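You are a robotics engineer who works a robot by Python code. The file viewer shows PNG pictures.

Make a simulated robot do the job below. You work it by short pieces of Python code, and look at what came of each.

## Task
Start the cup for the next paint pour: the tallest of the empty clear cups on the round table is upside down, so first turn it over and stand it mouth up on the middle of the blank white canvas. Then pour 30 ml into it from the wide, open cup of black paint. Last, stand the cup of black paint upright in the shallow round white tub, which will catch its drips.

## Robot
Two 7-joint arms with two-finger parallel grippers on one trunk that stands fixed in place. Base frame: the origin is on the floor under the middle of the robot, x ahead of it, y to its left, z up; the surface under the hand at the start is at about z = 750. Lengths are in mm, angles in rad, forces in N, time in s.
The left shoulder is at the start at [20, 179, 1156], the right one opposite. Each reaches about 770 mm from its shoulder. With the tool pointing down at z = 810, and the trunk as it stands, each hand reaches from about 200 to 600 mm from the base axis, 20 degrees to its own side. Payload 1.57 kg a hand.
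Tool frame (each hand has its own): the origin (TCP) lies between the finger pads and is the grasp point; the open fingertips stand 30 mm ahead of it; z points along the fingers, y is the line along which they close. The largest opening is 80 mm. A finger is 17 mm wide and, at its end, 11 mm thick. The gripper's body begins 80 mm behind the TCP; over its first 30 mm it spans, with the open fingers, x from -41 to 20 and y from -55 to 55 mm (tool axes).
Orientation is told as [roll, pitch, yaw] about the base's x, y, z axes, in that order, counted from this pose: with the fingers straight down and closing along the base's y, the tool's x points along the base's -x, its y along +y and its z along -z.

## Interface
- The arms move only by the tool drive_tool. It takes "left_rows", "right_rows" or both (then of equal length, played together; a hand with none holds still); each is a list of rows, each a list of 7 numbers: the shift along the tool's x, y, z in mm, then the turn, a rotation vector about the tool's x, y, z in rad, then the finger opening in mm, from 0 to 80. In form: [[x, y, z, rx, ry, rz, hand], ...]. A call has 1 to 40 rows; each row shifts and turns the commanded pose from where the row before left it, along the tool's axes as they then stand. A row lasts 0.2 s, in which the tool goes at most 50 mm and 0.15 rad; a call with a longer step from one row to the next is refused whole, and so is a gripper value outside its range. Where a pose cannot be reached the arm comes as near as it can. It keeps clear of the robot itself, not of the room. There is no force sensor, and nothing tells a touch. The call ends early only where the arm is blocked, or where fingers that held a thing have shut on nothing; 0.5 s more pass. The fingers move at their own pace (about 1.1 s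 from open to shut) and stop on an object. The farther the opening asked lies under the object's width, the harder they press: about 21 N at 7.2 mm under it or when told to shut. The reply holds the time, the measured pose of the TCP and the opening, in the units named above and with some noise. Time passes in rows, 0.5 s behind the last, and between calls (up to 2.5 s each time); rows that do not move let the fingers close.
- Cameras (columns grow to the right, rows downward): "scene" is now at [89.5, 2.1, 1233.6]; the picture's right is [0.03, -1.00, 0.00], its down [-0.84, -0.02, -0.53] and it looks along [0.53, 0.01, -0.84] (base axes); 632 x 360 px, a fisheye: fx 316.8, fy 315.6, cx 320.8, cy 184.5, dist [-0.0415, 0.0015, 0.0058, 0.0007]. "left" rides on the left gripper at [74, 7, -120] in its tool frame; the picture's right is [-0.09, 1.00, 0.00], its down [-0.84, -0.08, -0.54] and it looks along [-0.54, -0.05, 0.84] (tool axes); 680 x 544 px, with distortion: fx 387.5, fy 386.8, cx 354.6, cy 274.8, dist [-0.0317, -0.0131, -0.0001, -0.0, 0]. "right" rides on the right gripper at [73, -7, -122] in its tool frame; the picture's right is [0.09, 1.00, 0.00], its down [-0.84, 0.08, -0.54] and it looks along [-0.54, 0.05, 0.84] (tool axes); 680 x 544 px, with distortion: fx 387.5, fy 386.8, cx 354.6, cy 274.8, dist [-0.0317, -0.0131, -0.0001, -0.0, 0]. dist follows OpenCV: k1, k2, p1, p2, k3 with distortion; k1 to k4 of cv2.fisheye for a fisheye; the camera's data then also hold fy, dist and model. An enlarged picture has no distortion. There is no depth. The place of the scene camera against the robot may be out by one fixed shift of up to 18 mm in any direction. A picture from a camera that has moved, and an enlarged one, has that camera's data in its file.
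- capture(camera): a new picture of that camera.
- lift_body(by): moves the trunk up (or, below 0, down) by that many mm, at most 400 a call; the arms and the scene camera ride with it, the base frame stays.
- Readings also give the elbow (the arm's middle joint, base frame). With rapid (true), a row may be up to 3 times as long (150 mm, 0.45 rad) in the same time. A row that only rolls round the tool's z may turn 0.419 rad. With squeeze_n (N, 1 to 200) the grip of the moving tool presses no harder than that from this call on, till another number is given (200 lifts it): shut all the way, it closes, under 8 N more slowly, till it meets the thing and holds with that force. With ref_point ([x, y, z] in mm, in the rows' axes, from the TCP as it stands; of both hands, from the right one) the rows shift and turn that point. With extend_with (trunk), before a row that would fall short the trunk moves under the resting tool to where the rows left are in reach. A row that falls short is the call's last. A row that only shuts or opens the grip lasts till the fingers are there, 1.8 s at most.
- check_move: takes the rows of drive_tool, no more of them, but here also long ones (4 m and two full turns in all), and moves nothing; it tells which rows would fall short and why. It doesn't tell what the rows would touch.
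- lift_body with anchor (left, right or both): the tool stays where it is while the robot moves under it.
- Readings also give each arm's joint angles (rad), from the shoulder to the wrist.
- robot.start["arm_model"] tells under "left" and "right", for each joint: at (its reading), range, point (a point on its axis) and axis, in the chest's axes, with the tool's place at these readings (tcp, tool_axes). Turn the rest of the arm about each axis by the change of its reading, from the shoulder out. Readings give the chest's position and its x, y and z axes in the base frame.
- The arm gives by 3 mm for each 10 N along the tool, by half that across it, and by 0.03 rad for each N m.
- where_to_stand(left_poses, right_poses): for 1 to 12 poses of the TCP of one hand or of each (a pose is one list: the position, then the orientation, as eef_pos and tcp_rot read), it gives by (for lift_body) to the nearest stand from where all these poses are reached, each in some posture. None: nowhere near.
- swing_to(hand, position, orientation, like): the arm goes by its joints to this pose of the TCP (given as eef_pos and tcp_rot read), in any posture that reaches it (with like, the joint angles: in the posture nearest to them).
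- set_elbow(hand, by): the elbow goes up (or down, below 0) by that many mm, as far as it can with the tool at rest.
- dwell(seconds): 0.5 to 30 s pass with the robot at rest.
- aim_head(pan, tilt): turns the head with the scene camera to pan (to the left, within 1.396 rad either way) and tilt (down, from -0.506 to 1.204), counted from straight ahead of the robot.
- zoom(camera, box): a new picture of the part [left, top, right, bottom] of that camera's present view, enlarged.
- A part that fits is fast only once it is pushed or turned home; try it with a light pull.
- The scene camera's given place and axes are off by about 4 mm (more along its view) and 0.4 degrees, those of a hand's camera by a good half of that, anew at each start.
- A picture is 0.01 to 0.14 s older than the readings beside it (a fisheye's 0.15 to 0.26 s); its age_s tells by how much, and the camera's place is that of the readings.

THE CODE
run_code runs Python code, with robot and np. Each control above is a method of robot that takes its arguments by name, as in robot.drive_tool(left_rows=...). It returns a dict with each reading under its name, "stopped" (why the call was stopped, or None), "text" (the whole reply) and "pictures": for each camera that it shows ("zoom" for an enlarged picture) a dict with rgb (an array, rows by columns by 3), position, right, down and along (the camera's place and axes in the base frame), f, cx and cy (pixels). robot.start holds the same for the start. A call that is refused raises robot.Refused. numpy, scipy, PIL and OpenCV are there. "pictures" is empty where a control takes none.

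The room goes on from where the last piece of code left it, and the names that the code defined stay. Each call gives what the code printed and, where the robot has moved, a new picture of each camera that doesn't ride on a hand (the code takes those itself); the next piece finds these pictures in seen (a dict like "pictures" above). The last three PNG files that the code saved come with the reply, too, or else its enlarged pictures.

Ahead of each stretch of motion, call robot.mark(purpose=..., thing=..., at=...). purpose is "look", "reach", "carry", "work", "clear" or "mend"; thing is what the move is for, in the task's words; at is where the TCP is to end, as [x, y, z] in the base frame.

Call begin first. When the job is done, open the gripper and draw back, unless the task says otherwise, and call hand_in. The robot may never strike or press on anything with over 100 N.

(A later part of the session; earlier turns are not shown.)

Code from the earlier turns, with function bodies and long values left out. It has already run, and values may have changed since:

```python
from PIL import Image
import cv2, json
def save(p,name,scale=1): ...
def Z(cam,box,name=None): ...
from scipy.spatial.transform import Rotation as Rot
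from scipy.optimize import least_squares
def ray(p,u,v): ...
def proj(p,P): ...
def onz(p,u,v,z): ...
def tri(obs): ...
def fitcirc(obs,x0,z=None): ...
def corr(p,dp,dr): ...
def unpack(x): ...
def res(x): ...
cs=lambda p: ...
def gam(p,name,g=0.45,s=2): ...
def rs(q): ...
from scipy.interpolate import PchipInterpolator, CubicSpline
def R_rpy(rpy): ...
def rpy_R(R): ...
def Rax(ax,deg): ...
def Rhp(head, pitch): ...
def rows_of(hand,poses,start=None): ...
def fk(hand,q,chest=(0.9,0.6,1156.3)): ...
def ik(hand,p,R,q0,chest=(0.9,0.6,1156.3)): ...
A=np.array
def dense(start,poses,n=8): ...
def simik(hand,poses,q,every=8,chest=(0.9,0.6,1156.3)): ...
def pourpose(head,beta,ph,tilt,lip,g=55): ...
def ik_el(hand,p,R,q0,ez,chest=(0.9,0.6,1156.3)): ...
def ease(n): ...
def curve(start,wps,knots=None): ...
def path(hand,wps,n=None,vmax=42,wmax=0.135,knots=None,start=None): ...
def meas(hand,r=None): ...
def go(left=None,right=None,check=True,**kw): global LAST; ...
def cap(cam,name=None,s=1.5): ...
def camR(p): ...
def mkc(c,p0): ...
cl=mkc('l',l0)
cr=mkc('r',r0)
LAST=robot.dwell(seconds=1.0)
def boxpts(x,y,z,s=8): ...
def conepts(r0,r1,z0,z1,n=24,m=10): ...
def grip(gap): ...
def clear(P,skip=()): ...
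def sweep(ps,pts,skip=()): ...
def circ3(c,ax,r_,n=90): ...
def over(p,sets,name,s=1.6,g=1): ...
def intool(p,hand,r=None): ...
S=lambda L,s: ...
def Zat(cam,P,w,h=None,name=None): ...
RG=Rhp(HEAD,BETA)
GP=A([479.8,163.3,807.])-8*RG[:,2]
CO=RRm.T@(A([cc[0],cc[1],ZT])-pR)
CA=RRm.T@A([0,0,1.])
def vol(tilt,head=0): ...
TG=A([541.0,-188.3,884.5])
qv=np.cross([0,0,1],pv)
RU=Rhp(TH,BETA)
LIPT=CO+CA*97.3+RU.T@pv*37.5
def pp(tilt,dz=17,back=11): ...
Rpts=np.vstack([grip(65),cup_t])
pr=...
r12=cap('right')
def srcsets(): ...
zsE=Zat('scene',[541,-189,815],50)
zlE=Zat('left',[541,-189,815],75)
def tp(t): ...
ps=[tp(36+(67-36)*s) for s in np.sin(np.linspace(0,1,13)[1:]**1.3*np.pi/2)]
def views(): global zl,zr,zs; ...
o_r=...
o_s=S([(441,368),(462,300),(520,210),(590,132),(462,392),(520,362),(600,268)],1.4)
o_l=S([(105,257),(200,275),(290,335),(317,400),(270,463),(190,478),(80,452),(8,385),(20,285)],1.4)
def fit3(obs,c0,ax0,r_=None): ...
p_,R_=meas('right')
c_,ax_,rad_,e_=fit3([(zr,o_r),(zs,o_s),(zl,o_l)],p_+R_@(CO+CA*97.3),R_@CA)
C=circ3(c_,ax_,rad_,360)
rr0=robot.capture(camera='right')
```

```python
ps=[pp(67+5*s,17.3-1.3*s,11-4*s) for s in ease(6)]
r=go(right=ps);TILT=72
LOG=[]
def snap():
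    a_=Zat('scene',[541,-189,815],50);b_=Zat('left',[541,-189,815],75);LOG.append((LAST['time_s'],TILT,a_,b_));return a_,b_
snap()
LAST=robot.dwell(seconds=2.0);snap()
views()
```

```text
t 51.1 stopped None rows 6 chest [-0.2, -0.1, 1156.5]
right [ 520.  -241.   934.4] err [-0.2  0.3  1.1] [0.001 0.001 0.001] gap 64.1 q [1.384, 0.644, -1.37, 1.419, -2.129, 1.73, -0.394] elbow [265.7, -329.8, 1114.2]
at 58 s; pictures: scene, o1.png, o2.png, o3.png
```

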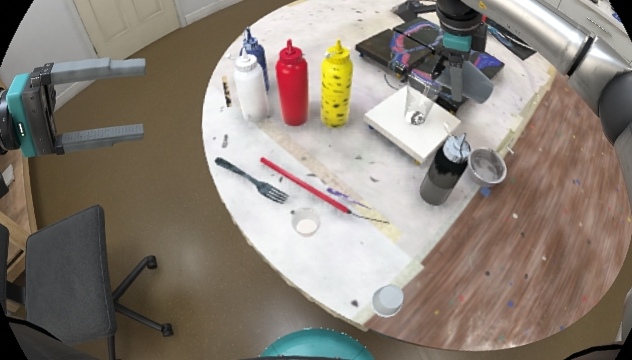

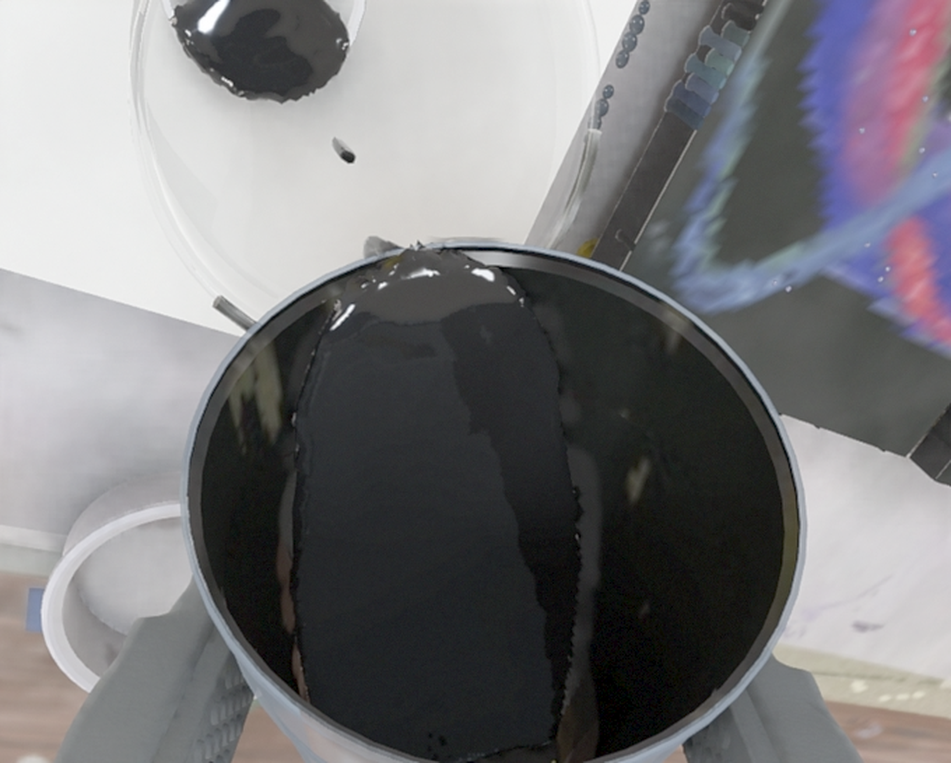

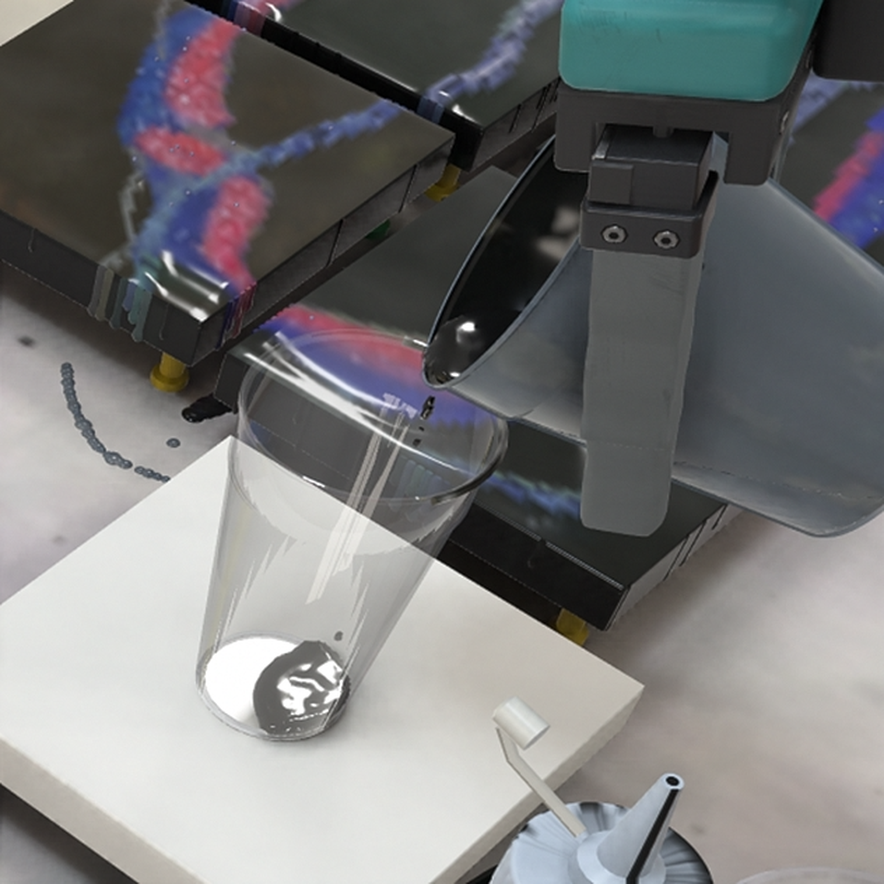

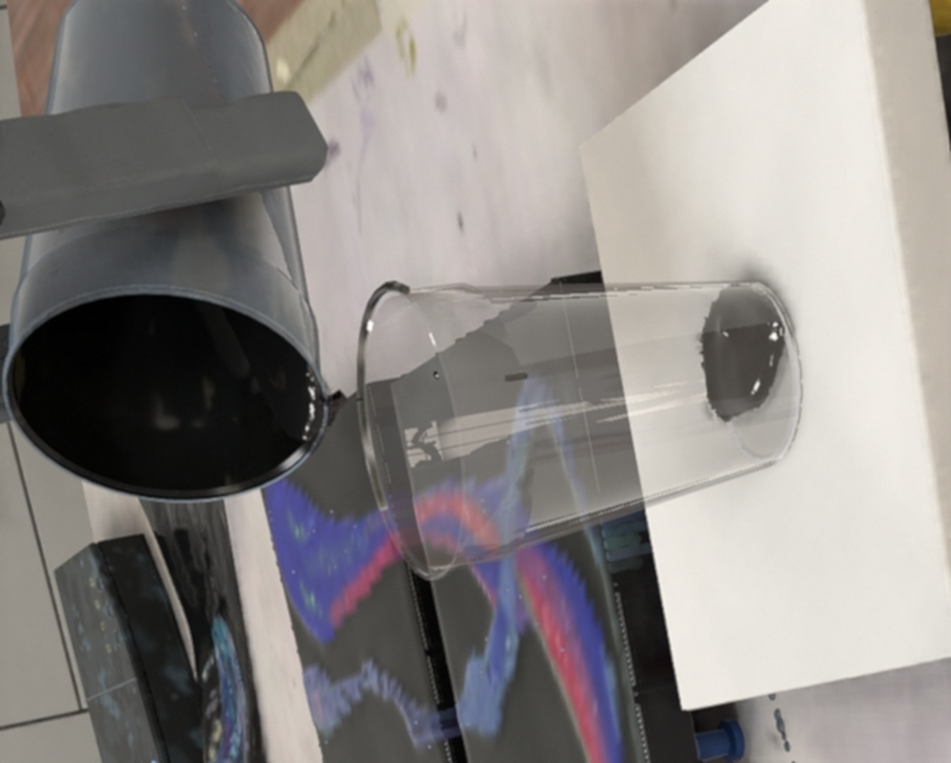

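```python
from scipy.ndimage import map_coordinates
bs=fitcirc([(zs,S([(195,680),(215,645),(260,633),(320,655),(350,700),(325,733),(280,741),(225,723)],1.4))],[541,-189,790,21.5],790.3)[0]
bl=fitcirc([(zl,S([(755,281),(790,315),(802,380),(795,440),(775,463)],1.4))],[541,-189,790,21.5],790.3)[0]
print(bs,bl)
ZC=789.8
def rin(h): return 20.6+0.112*(h-1.5)
def V_of(h):
    H=max(h-1.5,0);a_,b_=rin(1.5),rin(h);return np.pi*H*(a_*a_+a_*b_+b_*b_)/3000
def level(p,p0,b,azs=range(-50,51,10)):
    g=p['rgb'].mean(2);g0=p0['rgb'].mean(2);d=b[:2]-A(p['position'])[:2];a0=np.arctan2(d[1],d[0]);hs=np.arange(0,34,0.1);out=[]
    for az in azs:
        t=a0+np.radians(az);P=np.c_[b[0]+rin(hs)*np.cos(t),b[1]+rin(hs)*np.sin(t),ZC+hs]
        uv=proj(p,P);uv0=proj(p0,P)
        v=map_coordinates(g,uv[:,::-1].T,order=1);v0=map_coordinates(g0,uv0[:,::-1].T,order=1)
        dark=(v<0.7*v0)&(v0>140);i=np.where(dark)[0];out.append(hs[i[-1]] if len(i) else 0)
    return A(out)
def gauge(show=False):
    a_,b_=snap();hs_=level(a_,zsE,bs);hl_=level(b_,zlE,bl)
    print(LAST['time_s'],TILT,'scene',np.median(hs_).round(1),round(V_of(np.median(hs_)),1),'left',np.median(hl_).round(1),round(V_of(np.median(hl_)),1))
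    if show:
        print(hs_,hl_)
        for p,b,h,n in((a_,bs,np.median(hs_),'o2.png'),(b_,bl,np.median(hl_),'o3.png')):
            over(p,[circ3([b[0],b[1],ZC+h],[0,0,1],rin(h),40),circ3([b[0],b[1],ZC+1.5],[0,0,1],rin(1.5),40)],n)
    return V_of(np.median(hs_)),V_of(np.median(hl_))
zr=cr(Z('right',[200,0,520,300]));gam(zr,'o1.png',0.6,1.4)
gauge(True)
```

```text
[ 538.2 -187.1  790.3   21.6] [ 536.3 -184.9  790.3   21.1]
54.3 72 scene 5.2 5.0 left 6.2 6.4
[4.9 6.2 5.5 6.1 5.1 4.9 5.4 5.1 5.3 5.2 4.1] [6.2 6.3 6.5 6.3 6.4 6.2 6.3 5.3 5.3 5.4 5.1]
at 62 s; pictures: o1.png, o2.png, o3.png
```

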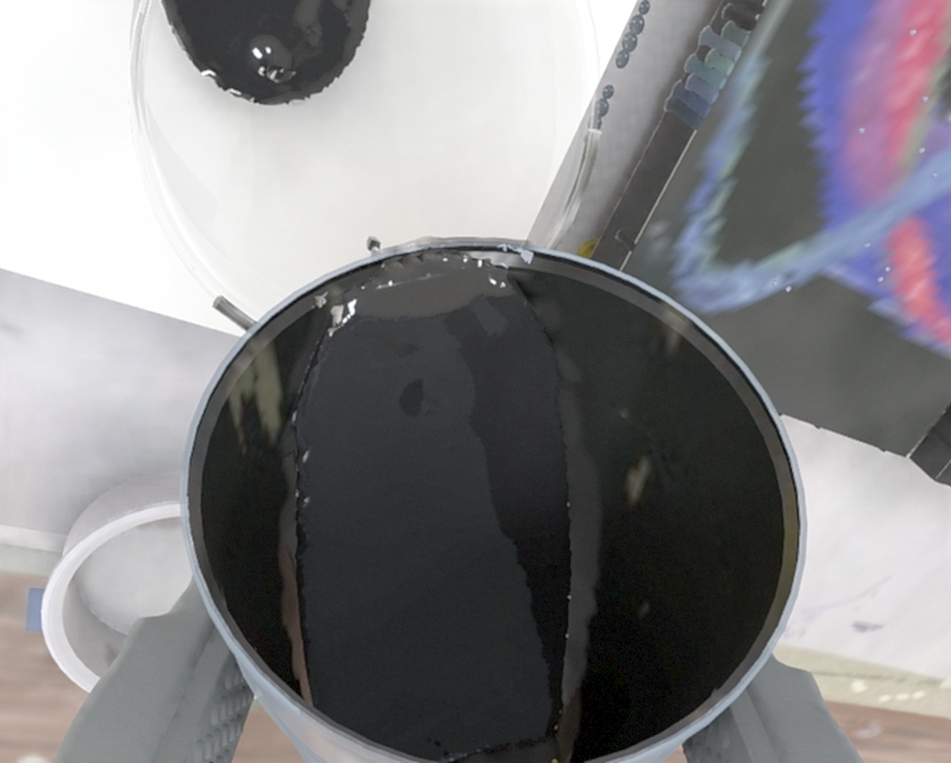

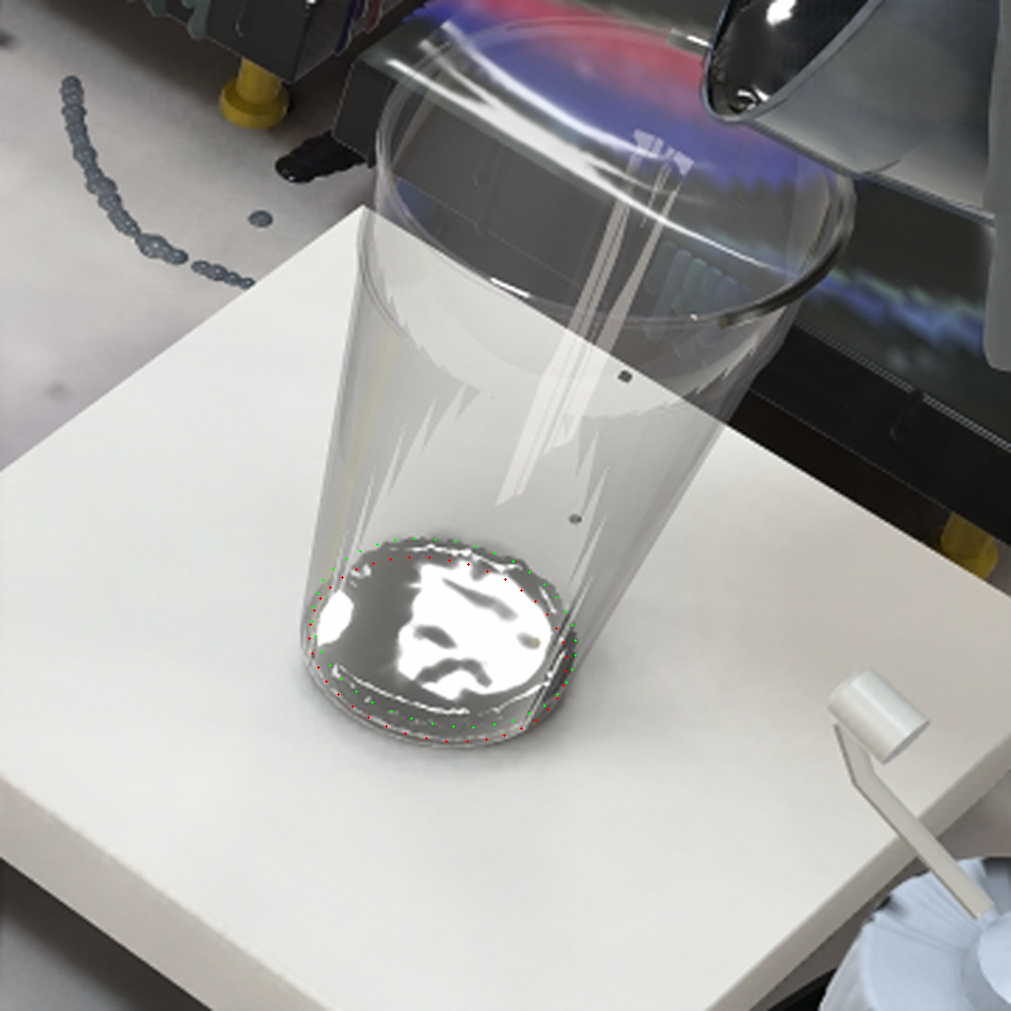

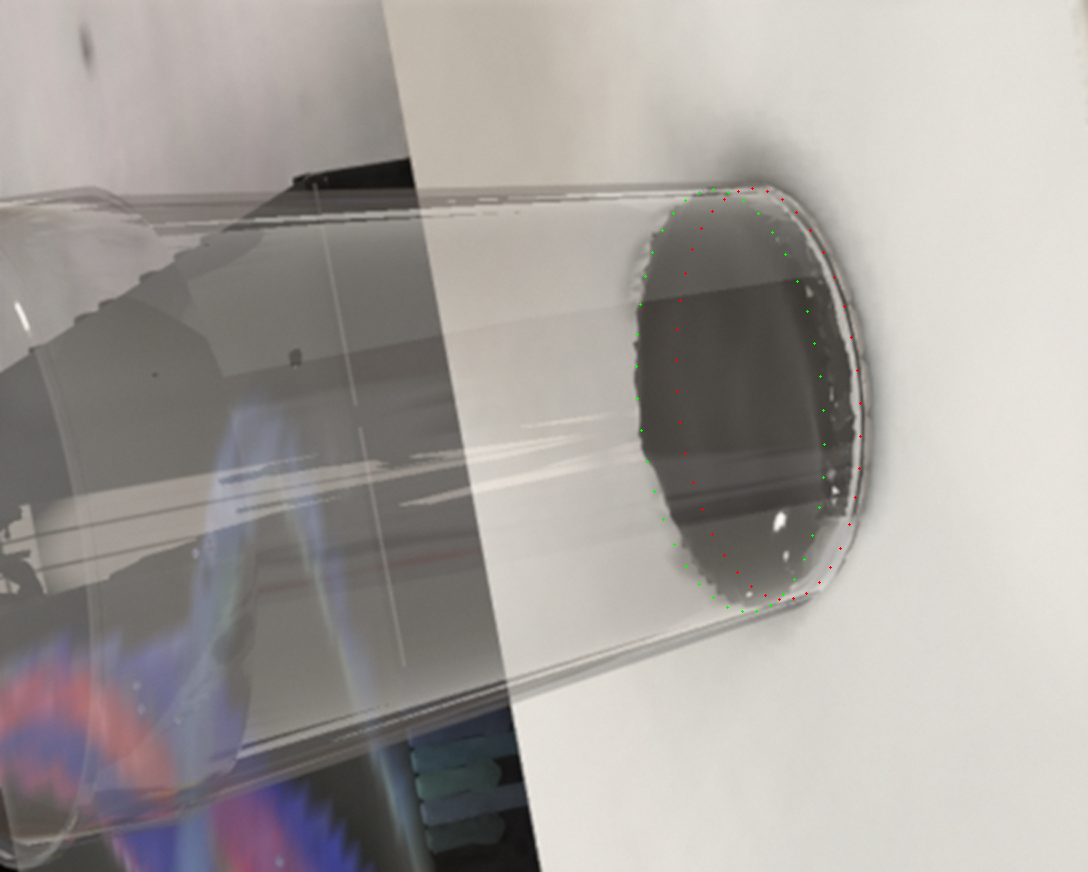

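```python
def tilt_to(t1,n=4):
    global TILT
    t0=TILT;r=go(right=[pp(t0+(t1-t0)*s,15,5) for s in ease(n)],check=False);TILT=t1
gauge()
ps=[pp(72+4*s,16-1*s,7-2*s) for s in ease(5)]
r=go(right=ps);TILT=76
for i in range(6):
    v=gauge()
    if np.mean(v)>26.5: tilt_to(62,3);break
    LAST=robot.dwell(seconds=1.0)
zr=cr(Z('right',[200,0,520,300]));gam(zr,'o1.png',0.6,1.4)
gauge(True)
```

```text
54.3 72 scene 6.0 6.1 left 6.5 6.8
t 67.1 stopped None rows 5 chest [-0.1, -0.1, 1156.5]
right [ 521.2 -237.   935.1] err [-0.3  0.1 -0.6] [-0.002 -0.002  0.   ] gap 64.2 q [1.4, 0.592, -1.405, 1.382, -2.157, 1.775, -0.393] elbow [273.5, -316.2, 1117.8]
67.1 76 scene 7.0 7.6 left 7.4 8.1
69.3 76 scene 9.9 11.7 left 10.1 12.0
71.5 76 scene 11.2 13.6 left 12.4 15.4
73.7 76 scene 13.3 16.8 left 13.6 17.2
75.9 76 scene 13.7 17.4 left 14.6 18.7
78.1 76 scene 15.1 19.5 left 15.1 19.5
80.3 76 scene 14.8 19.0 left 15.8 20.6
[14.8 14.7 14.6 15.  14.2 15.1 15.6 14.5 14.5 15.5 15.7] [15.8 15.8 15.8 15.7 15.7 15.8 15.8 15.9 15.8 15.8 15.9]
at 82 s; pictures: scene, o1.png, o2.png, o3.png
```

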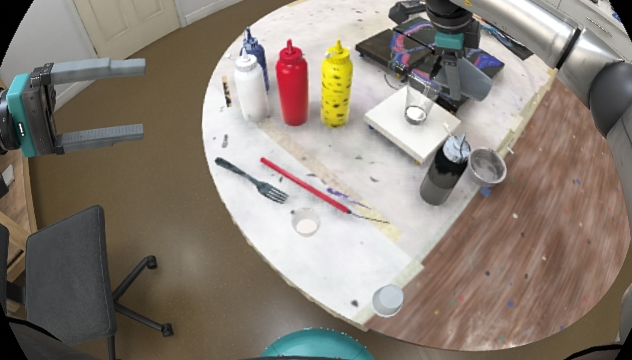

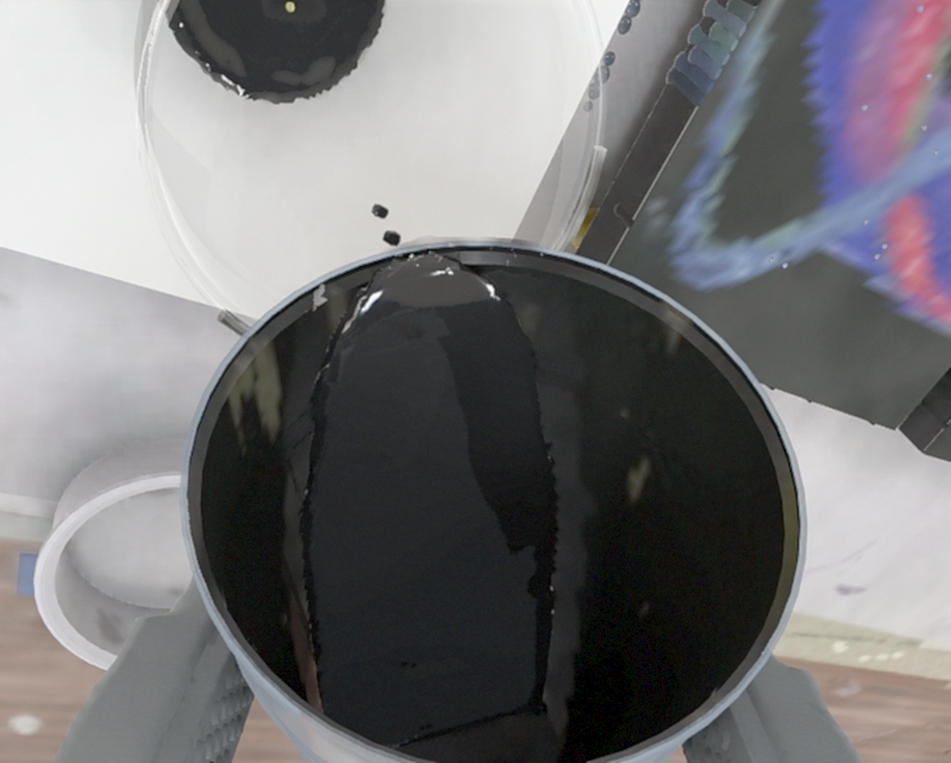

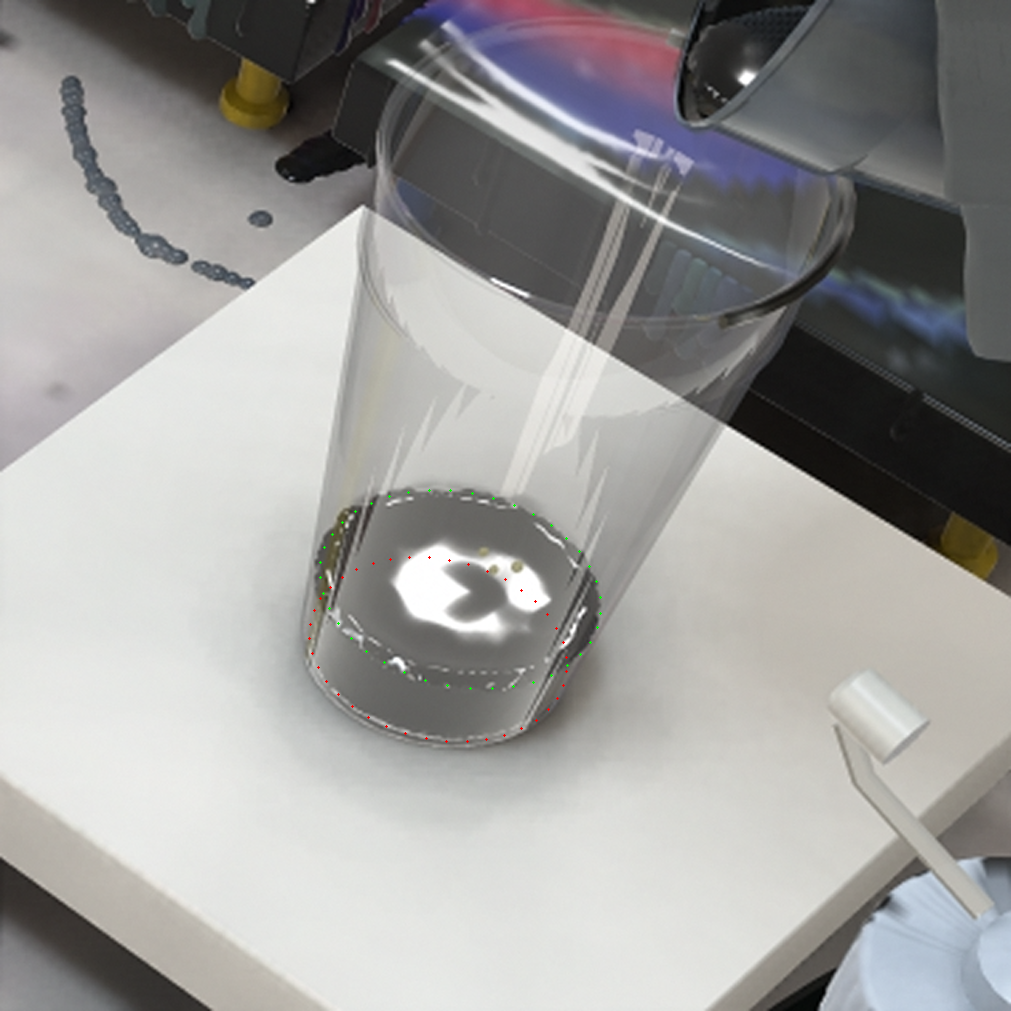

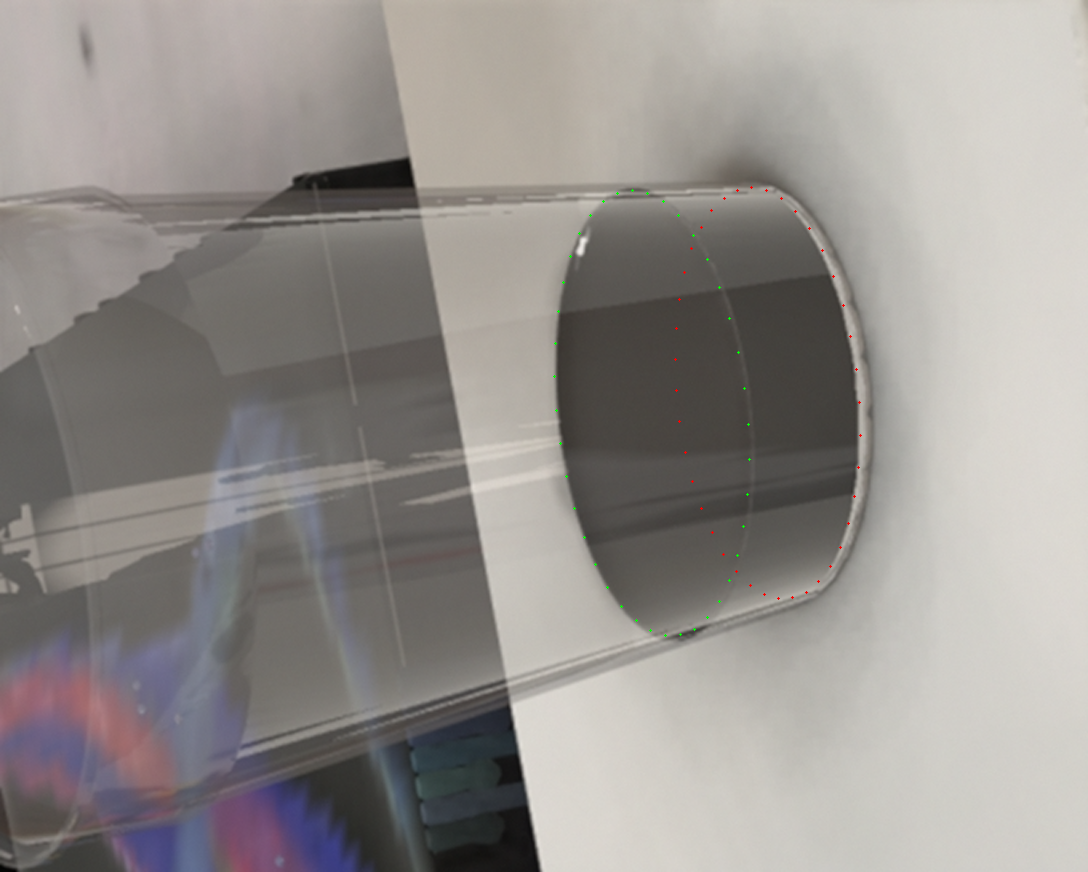

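```python
def back_path(t0):
    return [pp(t0+(45-t0)*s,15+27*s,5+3*s) for s in ease(7)]
print([round(clear(Rpts@R.T+p)['target']) for p,R,g in back_path(79)])
gauge()
tilt_to(79,3)
hist=[]
for i in range(14):
    v=np.mean(gauge());hist.append((LAST['time_s'],v))
    rate=np.clip(np.polyfit(*zip(*hist[-3:]),1)[0],0.1,1.5) if len(hist)>2 else 1.0
    if v+1.6*rate>29.7: break
    LAST=robot.dwell(seconds=float(np.clip((29.7-v)/rate-3.0,0.5,2.0)))
r=go(right=back_path(TILT),check=False);TILT=45
zr=cr(Z('right',[200,0,520,300]));gam(zr,'o1.png',0.6,1.4)
gauge(True)
```

```text
[13, 14, 15, 17, 16, 16, 16]
80.3 76 scene 15.9 20.7 left 15.7 20.4
t 82.8 stopped None rows 3 chest [-0.2, -0.2, 1156.5]
right [ 522.8 -234.7  939.2] err [0.7 0.6 1.1] [0.    0.001 0.   ] gap 64.1 q [1.415, 0.555, -1.429, 1.351, -2.171, 1.81, -0.401] elbow [282.0, -309.0, 1120.6]
82.8 79 scene 15.9 20.7 left 15.7 20.4
84.8 79 scene 15.9 20.7 left 15.8 20.6
86.8 79 scene 15.9 20.7 left 15.8 20.6
88.8 79 scene 15.9 20.7 left 15.8 20.6
90.8 79 scene 15.9 20.7 left 15.9 20.7
92.8 79 scene 15.9 20.7 left 15.8 20.6
94.8 79 scene 15.9 20.7 left 15.7 20.4
96.8 79 scene 15.9 20.7 left 15.8 20.6
98.8 79 scene 15.9 20.7 left 15.7 20.4
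100.8 79 scene 15.9 20.7 left 15.8 20.6
102.8 79 scene 15.9 20.7 left 15.7 20.4
104.8 79 scene 15.9 20.7 left 15.7 20.4
106.8 79 scene 15.9 20.7 left 15.8 20.6
108.8 79 scene 15.9 20.7 left 15.7 20.4
t 112.7 stopped None rows 7 chest [-0.2, -0.2, 1156.5]
right [ 517.3 -250.8  933.3] err [0.4 0.5 0.2] [-0.001 -0.001  0.   ] gap 64.1 q [1.234, 0.913, -1.161, 1.564, -1.901, 1.388, -0.436] elbow [209.6, -393.2, 1099.4]
112.7 45 scene 16.0 20.9 left 15.9 20.7
[15.7 15.7 15.9 15.7 15.3 16.  16.1 16.1 16.2 16.3 16.5] [16.  15.9 15.9 15.9 15.9 15.9 15.8 15.9 15.9 15.9 16. ]
at 114 s; pictures: scene, o1.png, o2.png, o3.png
```

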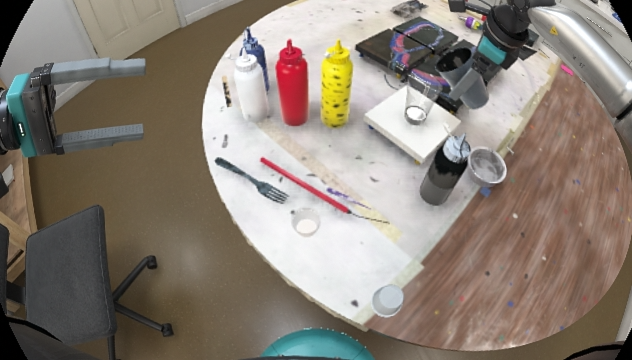

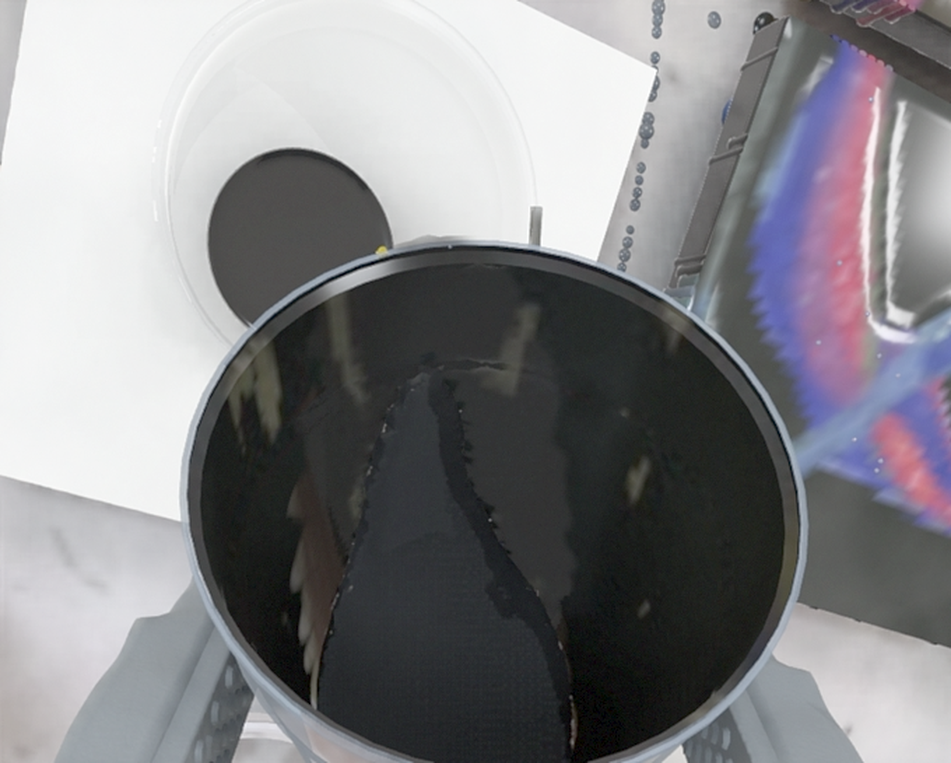

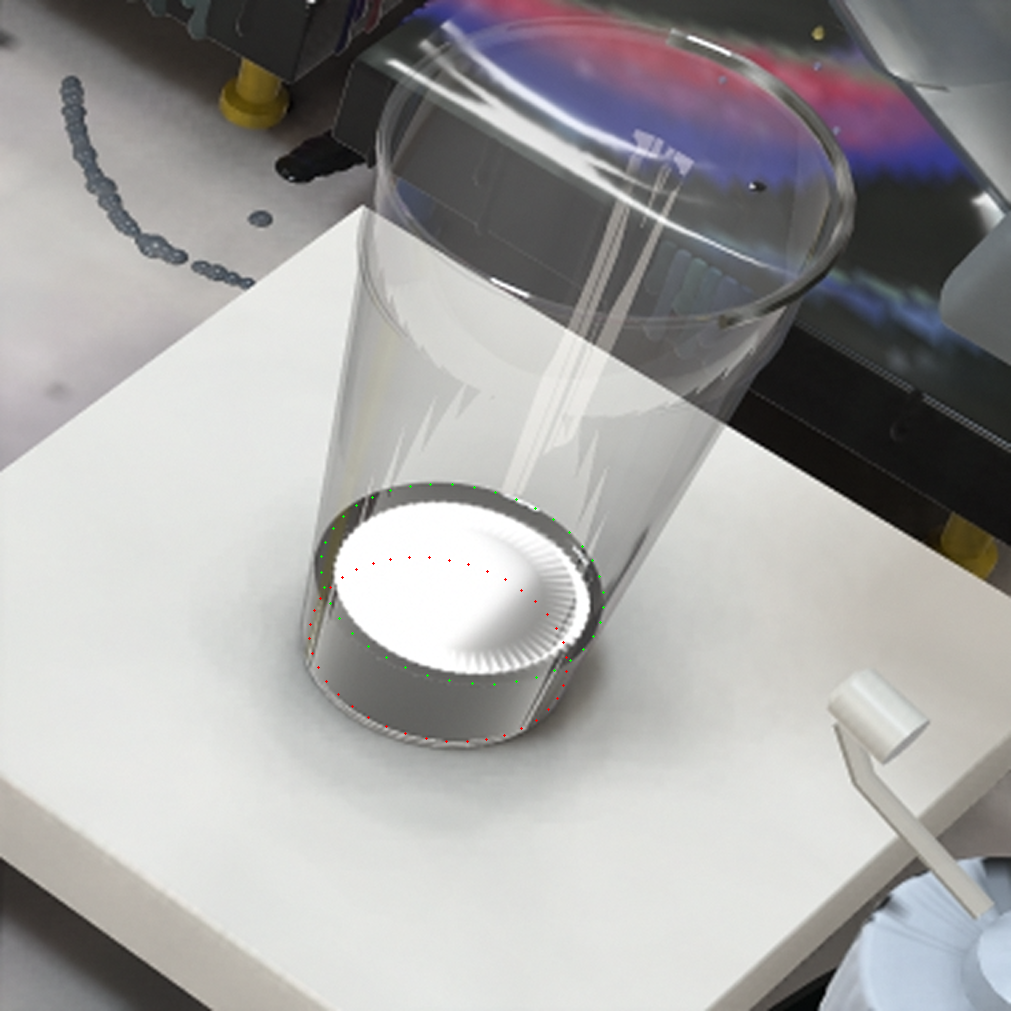

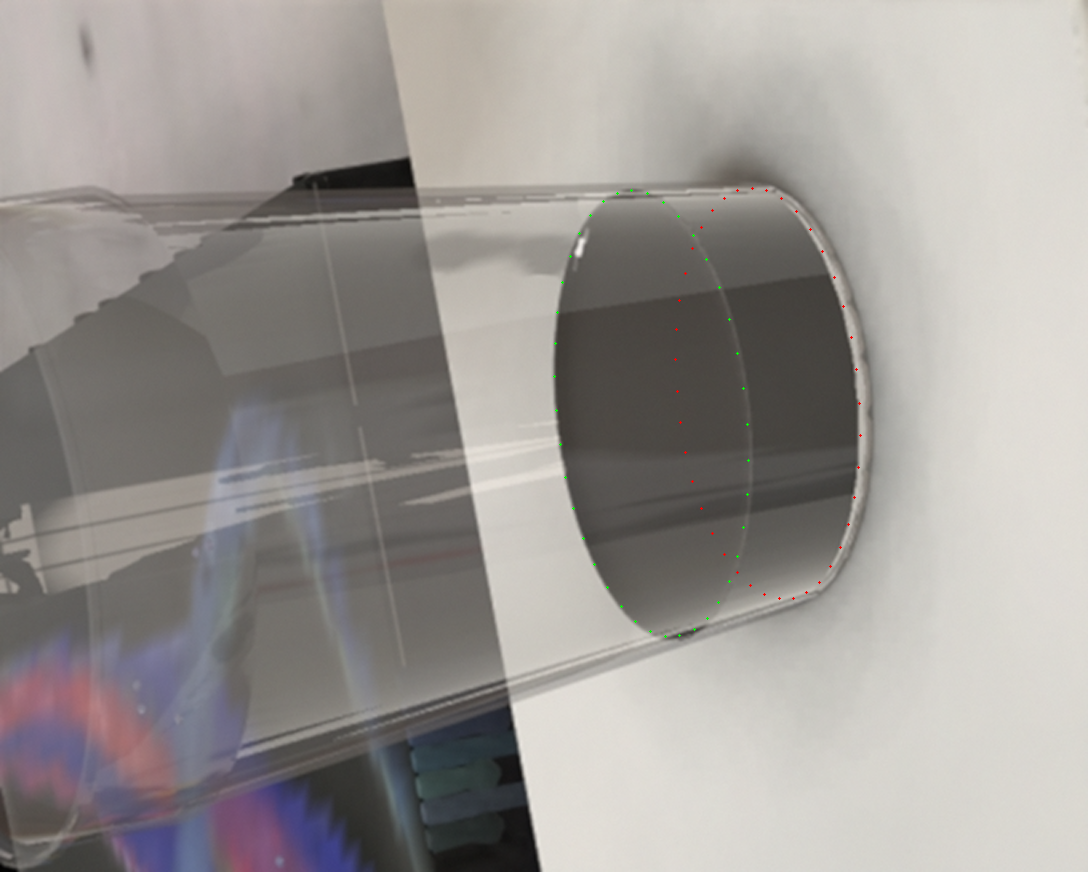

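```python
print([(i,L[0],L[1]) for i,L in enumerate(LOG)])
idx=[5,8,10,11,12,13,15,20,25]
tiles=[cv2.resize(np.clip((LOG[i][2]['rgb'][0:240,330:600]/255.)**0.7*255,0,255).astype(np.uint8),None,fx=1.5,fy=1.5,interpolation=cv2.INTER_CUBIC) for i in idx]
Image.fromarray(np.vstack([np.hstack(tiles[i:i+3]) for i in(0,3,6)])).save('o1.png')
zr=cr(Z('right',[200,0,520,340]));gam(zr,'o2.png',0.6,1.4)
gam(Zat('scene',[520,-240,830],150),'o3.png',1,1.6)
gauge()
```

```text
[(0, 51.1, 72), (1, 54.3, 72), (2, 54.3, 72), (3, 54.3, 72), (4, 67.1, 76), (5, 69.3, 76), (6, 71.5, 76), (7, 73.7, 76), (8, 75.9, 76), (9, 78.1, 76), (10, 80.3, 76), (11, 80.3, 76), (12, 82.8, 79), (13, 84.8, 79), (14, 86.8, 79), (15, 88.8, 79), (16, 90.8, 79), (17, 92.8, 79), (18, 94.8, 79), (19, 96.8, 79), (20, 98.8, 79), (21, 100.8, 79), (22, 102.8, 79), (23, 104.8, 79), (24, 106.8, 79), (25, 108.8, 79), (26, 112.7, 45)]
112.7 45 scene 16.0 20.9 left 15.9 20.7
at 114 s; pictures: o1.png, o2.png, o3.png
```

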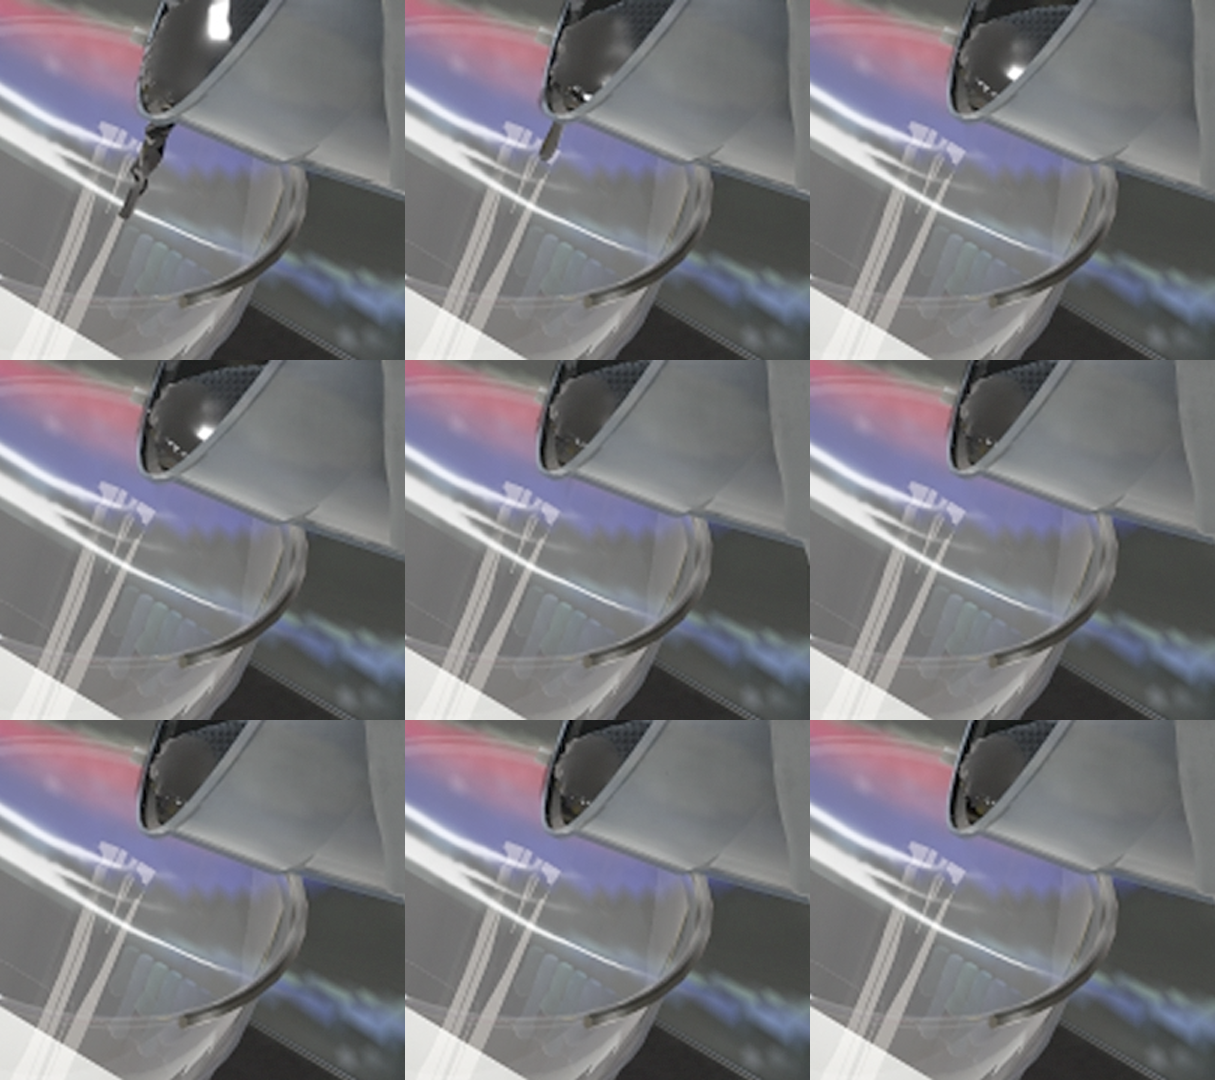

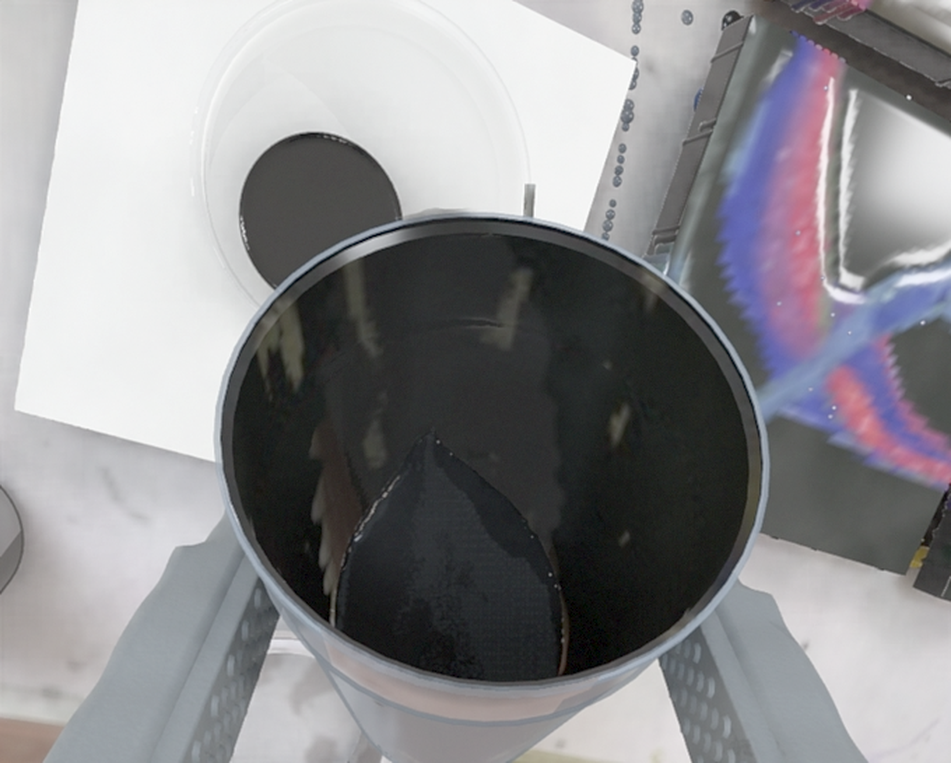

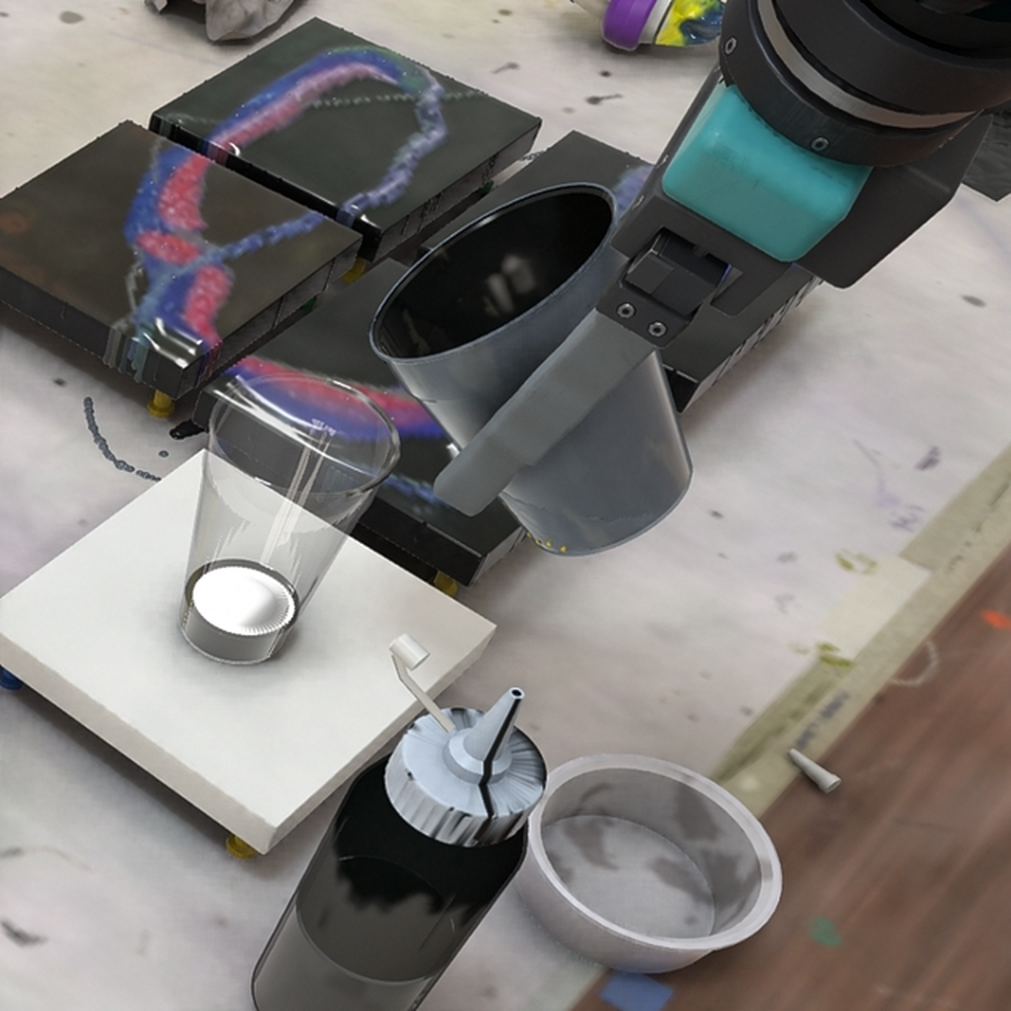

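```python
def boxof(cam,P,w):
    f_={'scene':cs,'left':cl}[cam];u,v=proj(f_(cap(cam)),[P])[0];h=w if cam=='scene' else 0.8*w
    return [max(0,int(u-w/2)),max(0,int(v-h/2)),int(u+w/2),int(v+h/2)]
BS=boxof('scene',[541,-189,815],50);BL=boxof('left',[541,-189,815],75)
def snap():
    a_=cs(Z('scene',BS));b_=cl(Z('left',BL));LOG.append((LAST['time_s'],TILT,a_,b_));return a_,b_
T1=80.5
ps=[pp(45+(T1-45)*s,42-27*s,8-3*s) for s in ease(10)]
robot.mark(purpose='work',thing='pour the rest of the 30 ml of black paint',at=ps[-1][0].round().tolist())
r=go(right=ps);TILT=T1
hist=[];done=False
for i in range(16):
    v=np.mean(gauge());hist.append((LAST['time_s'],v))
    raw=np.polyfit(*zip(*hist[-4:]),1)[0] if len(hist)>2 else 1.0
    rate=np.clip(raw,0.1,2.0)
    if v+1.3*rate>29.8: done=True;break
    if i>7 and raw<0.05: break
    LAST=robot.dwell(seconds=0.5)
if done: r=go(right=back_path(TILT),check=False);TILT=45
zr=cr(Z('right',[200,0,520,300]));gam(zr,'o1.png',0.6,1.4)
gauge(True)
```

```text
t 116.7 stopped None rows 10 chest [-0.2, -0.1, 1156.5]
right [ 522.3 -233.   940.2] err [-0.1  1.3  0.9] [0.004 0.002 0.001] gap 64.1 q [1.421, 0.539, -1.435, 1.335, -2.178, 1.827, -0.408] elbow [283.3, -305.4, 1121.5]
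116.7 80.5 scene 15.9 20.7 left 15.9 20.7
117.9 80.5 scene 16.7 22.0 left 16.9 22.3
119.1 80.5 scene 18.2 24.3 left 18.2 24.3
120.3 80.5 scene 19.2 25.9 left 19.4 26.3
121.5 80.5 scene 20.4 27.9 left 20.3 27.7
t 124.1 stopped None rows 7 chest [-0.3, -0.2, 1156.5]
right [ 516.3 -250.4  933.5] err [-0.6  0.9  0.4] [ 0.003  0.001 -0.001] gap 63.7 q [1.232, 0.911, -1.155, 1.559, -1.899, 1.388, -0.44] elbow [214.4, -392.7, 1101.3]
124.1 45 scene 21.4 29.5 left 21.2 29.2
[21.  21.  21.1 21.1 20.8 21.4 21.4 21.5 21.5 21.6 21.9] [21.2 21.1 21.2 21.2 21.2 21.2 21.1 21.2 21.2 21.2 21.2]
at 125 s; pictures: scene, o1.png, o2.png, o3.png
```

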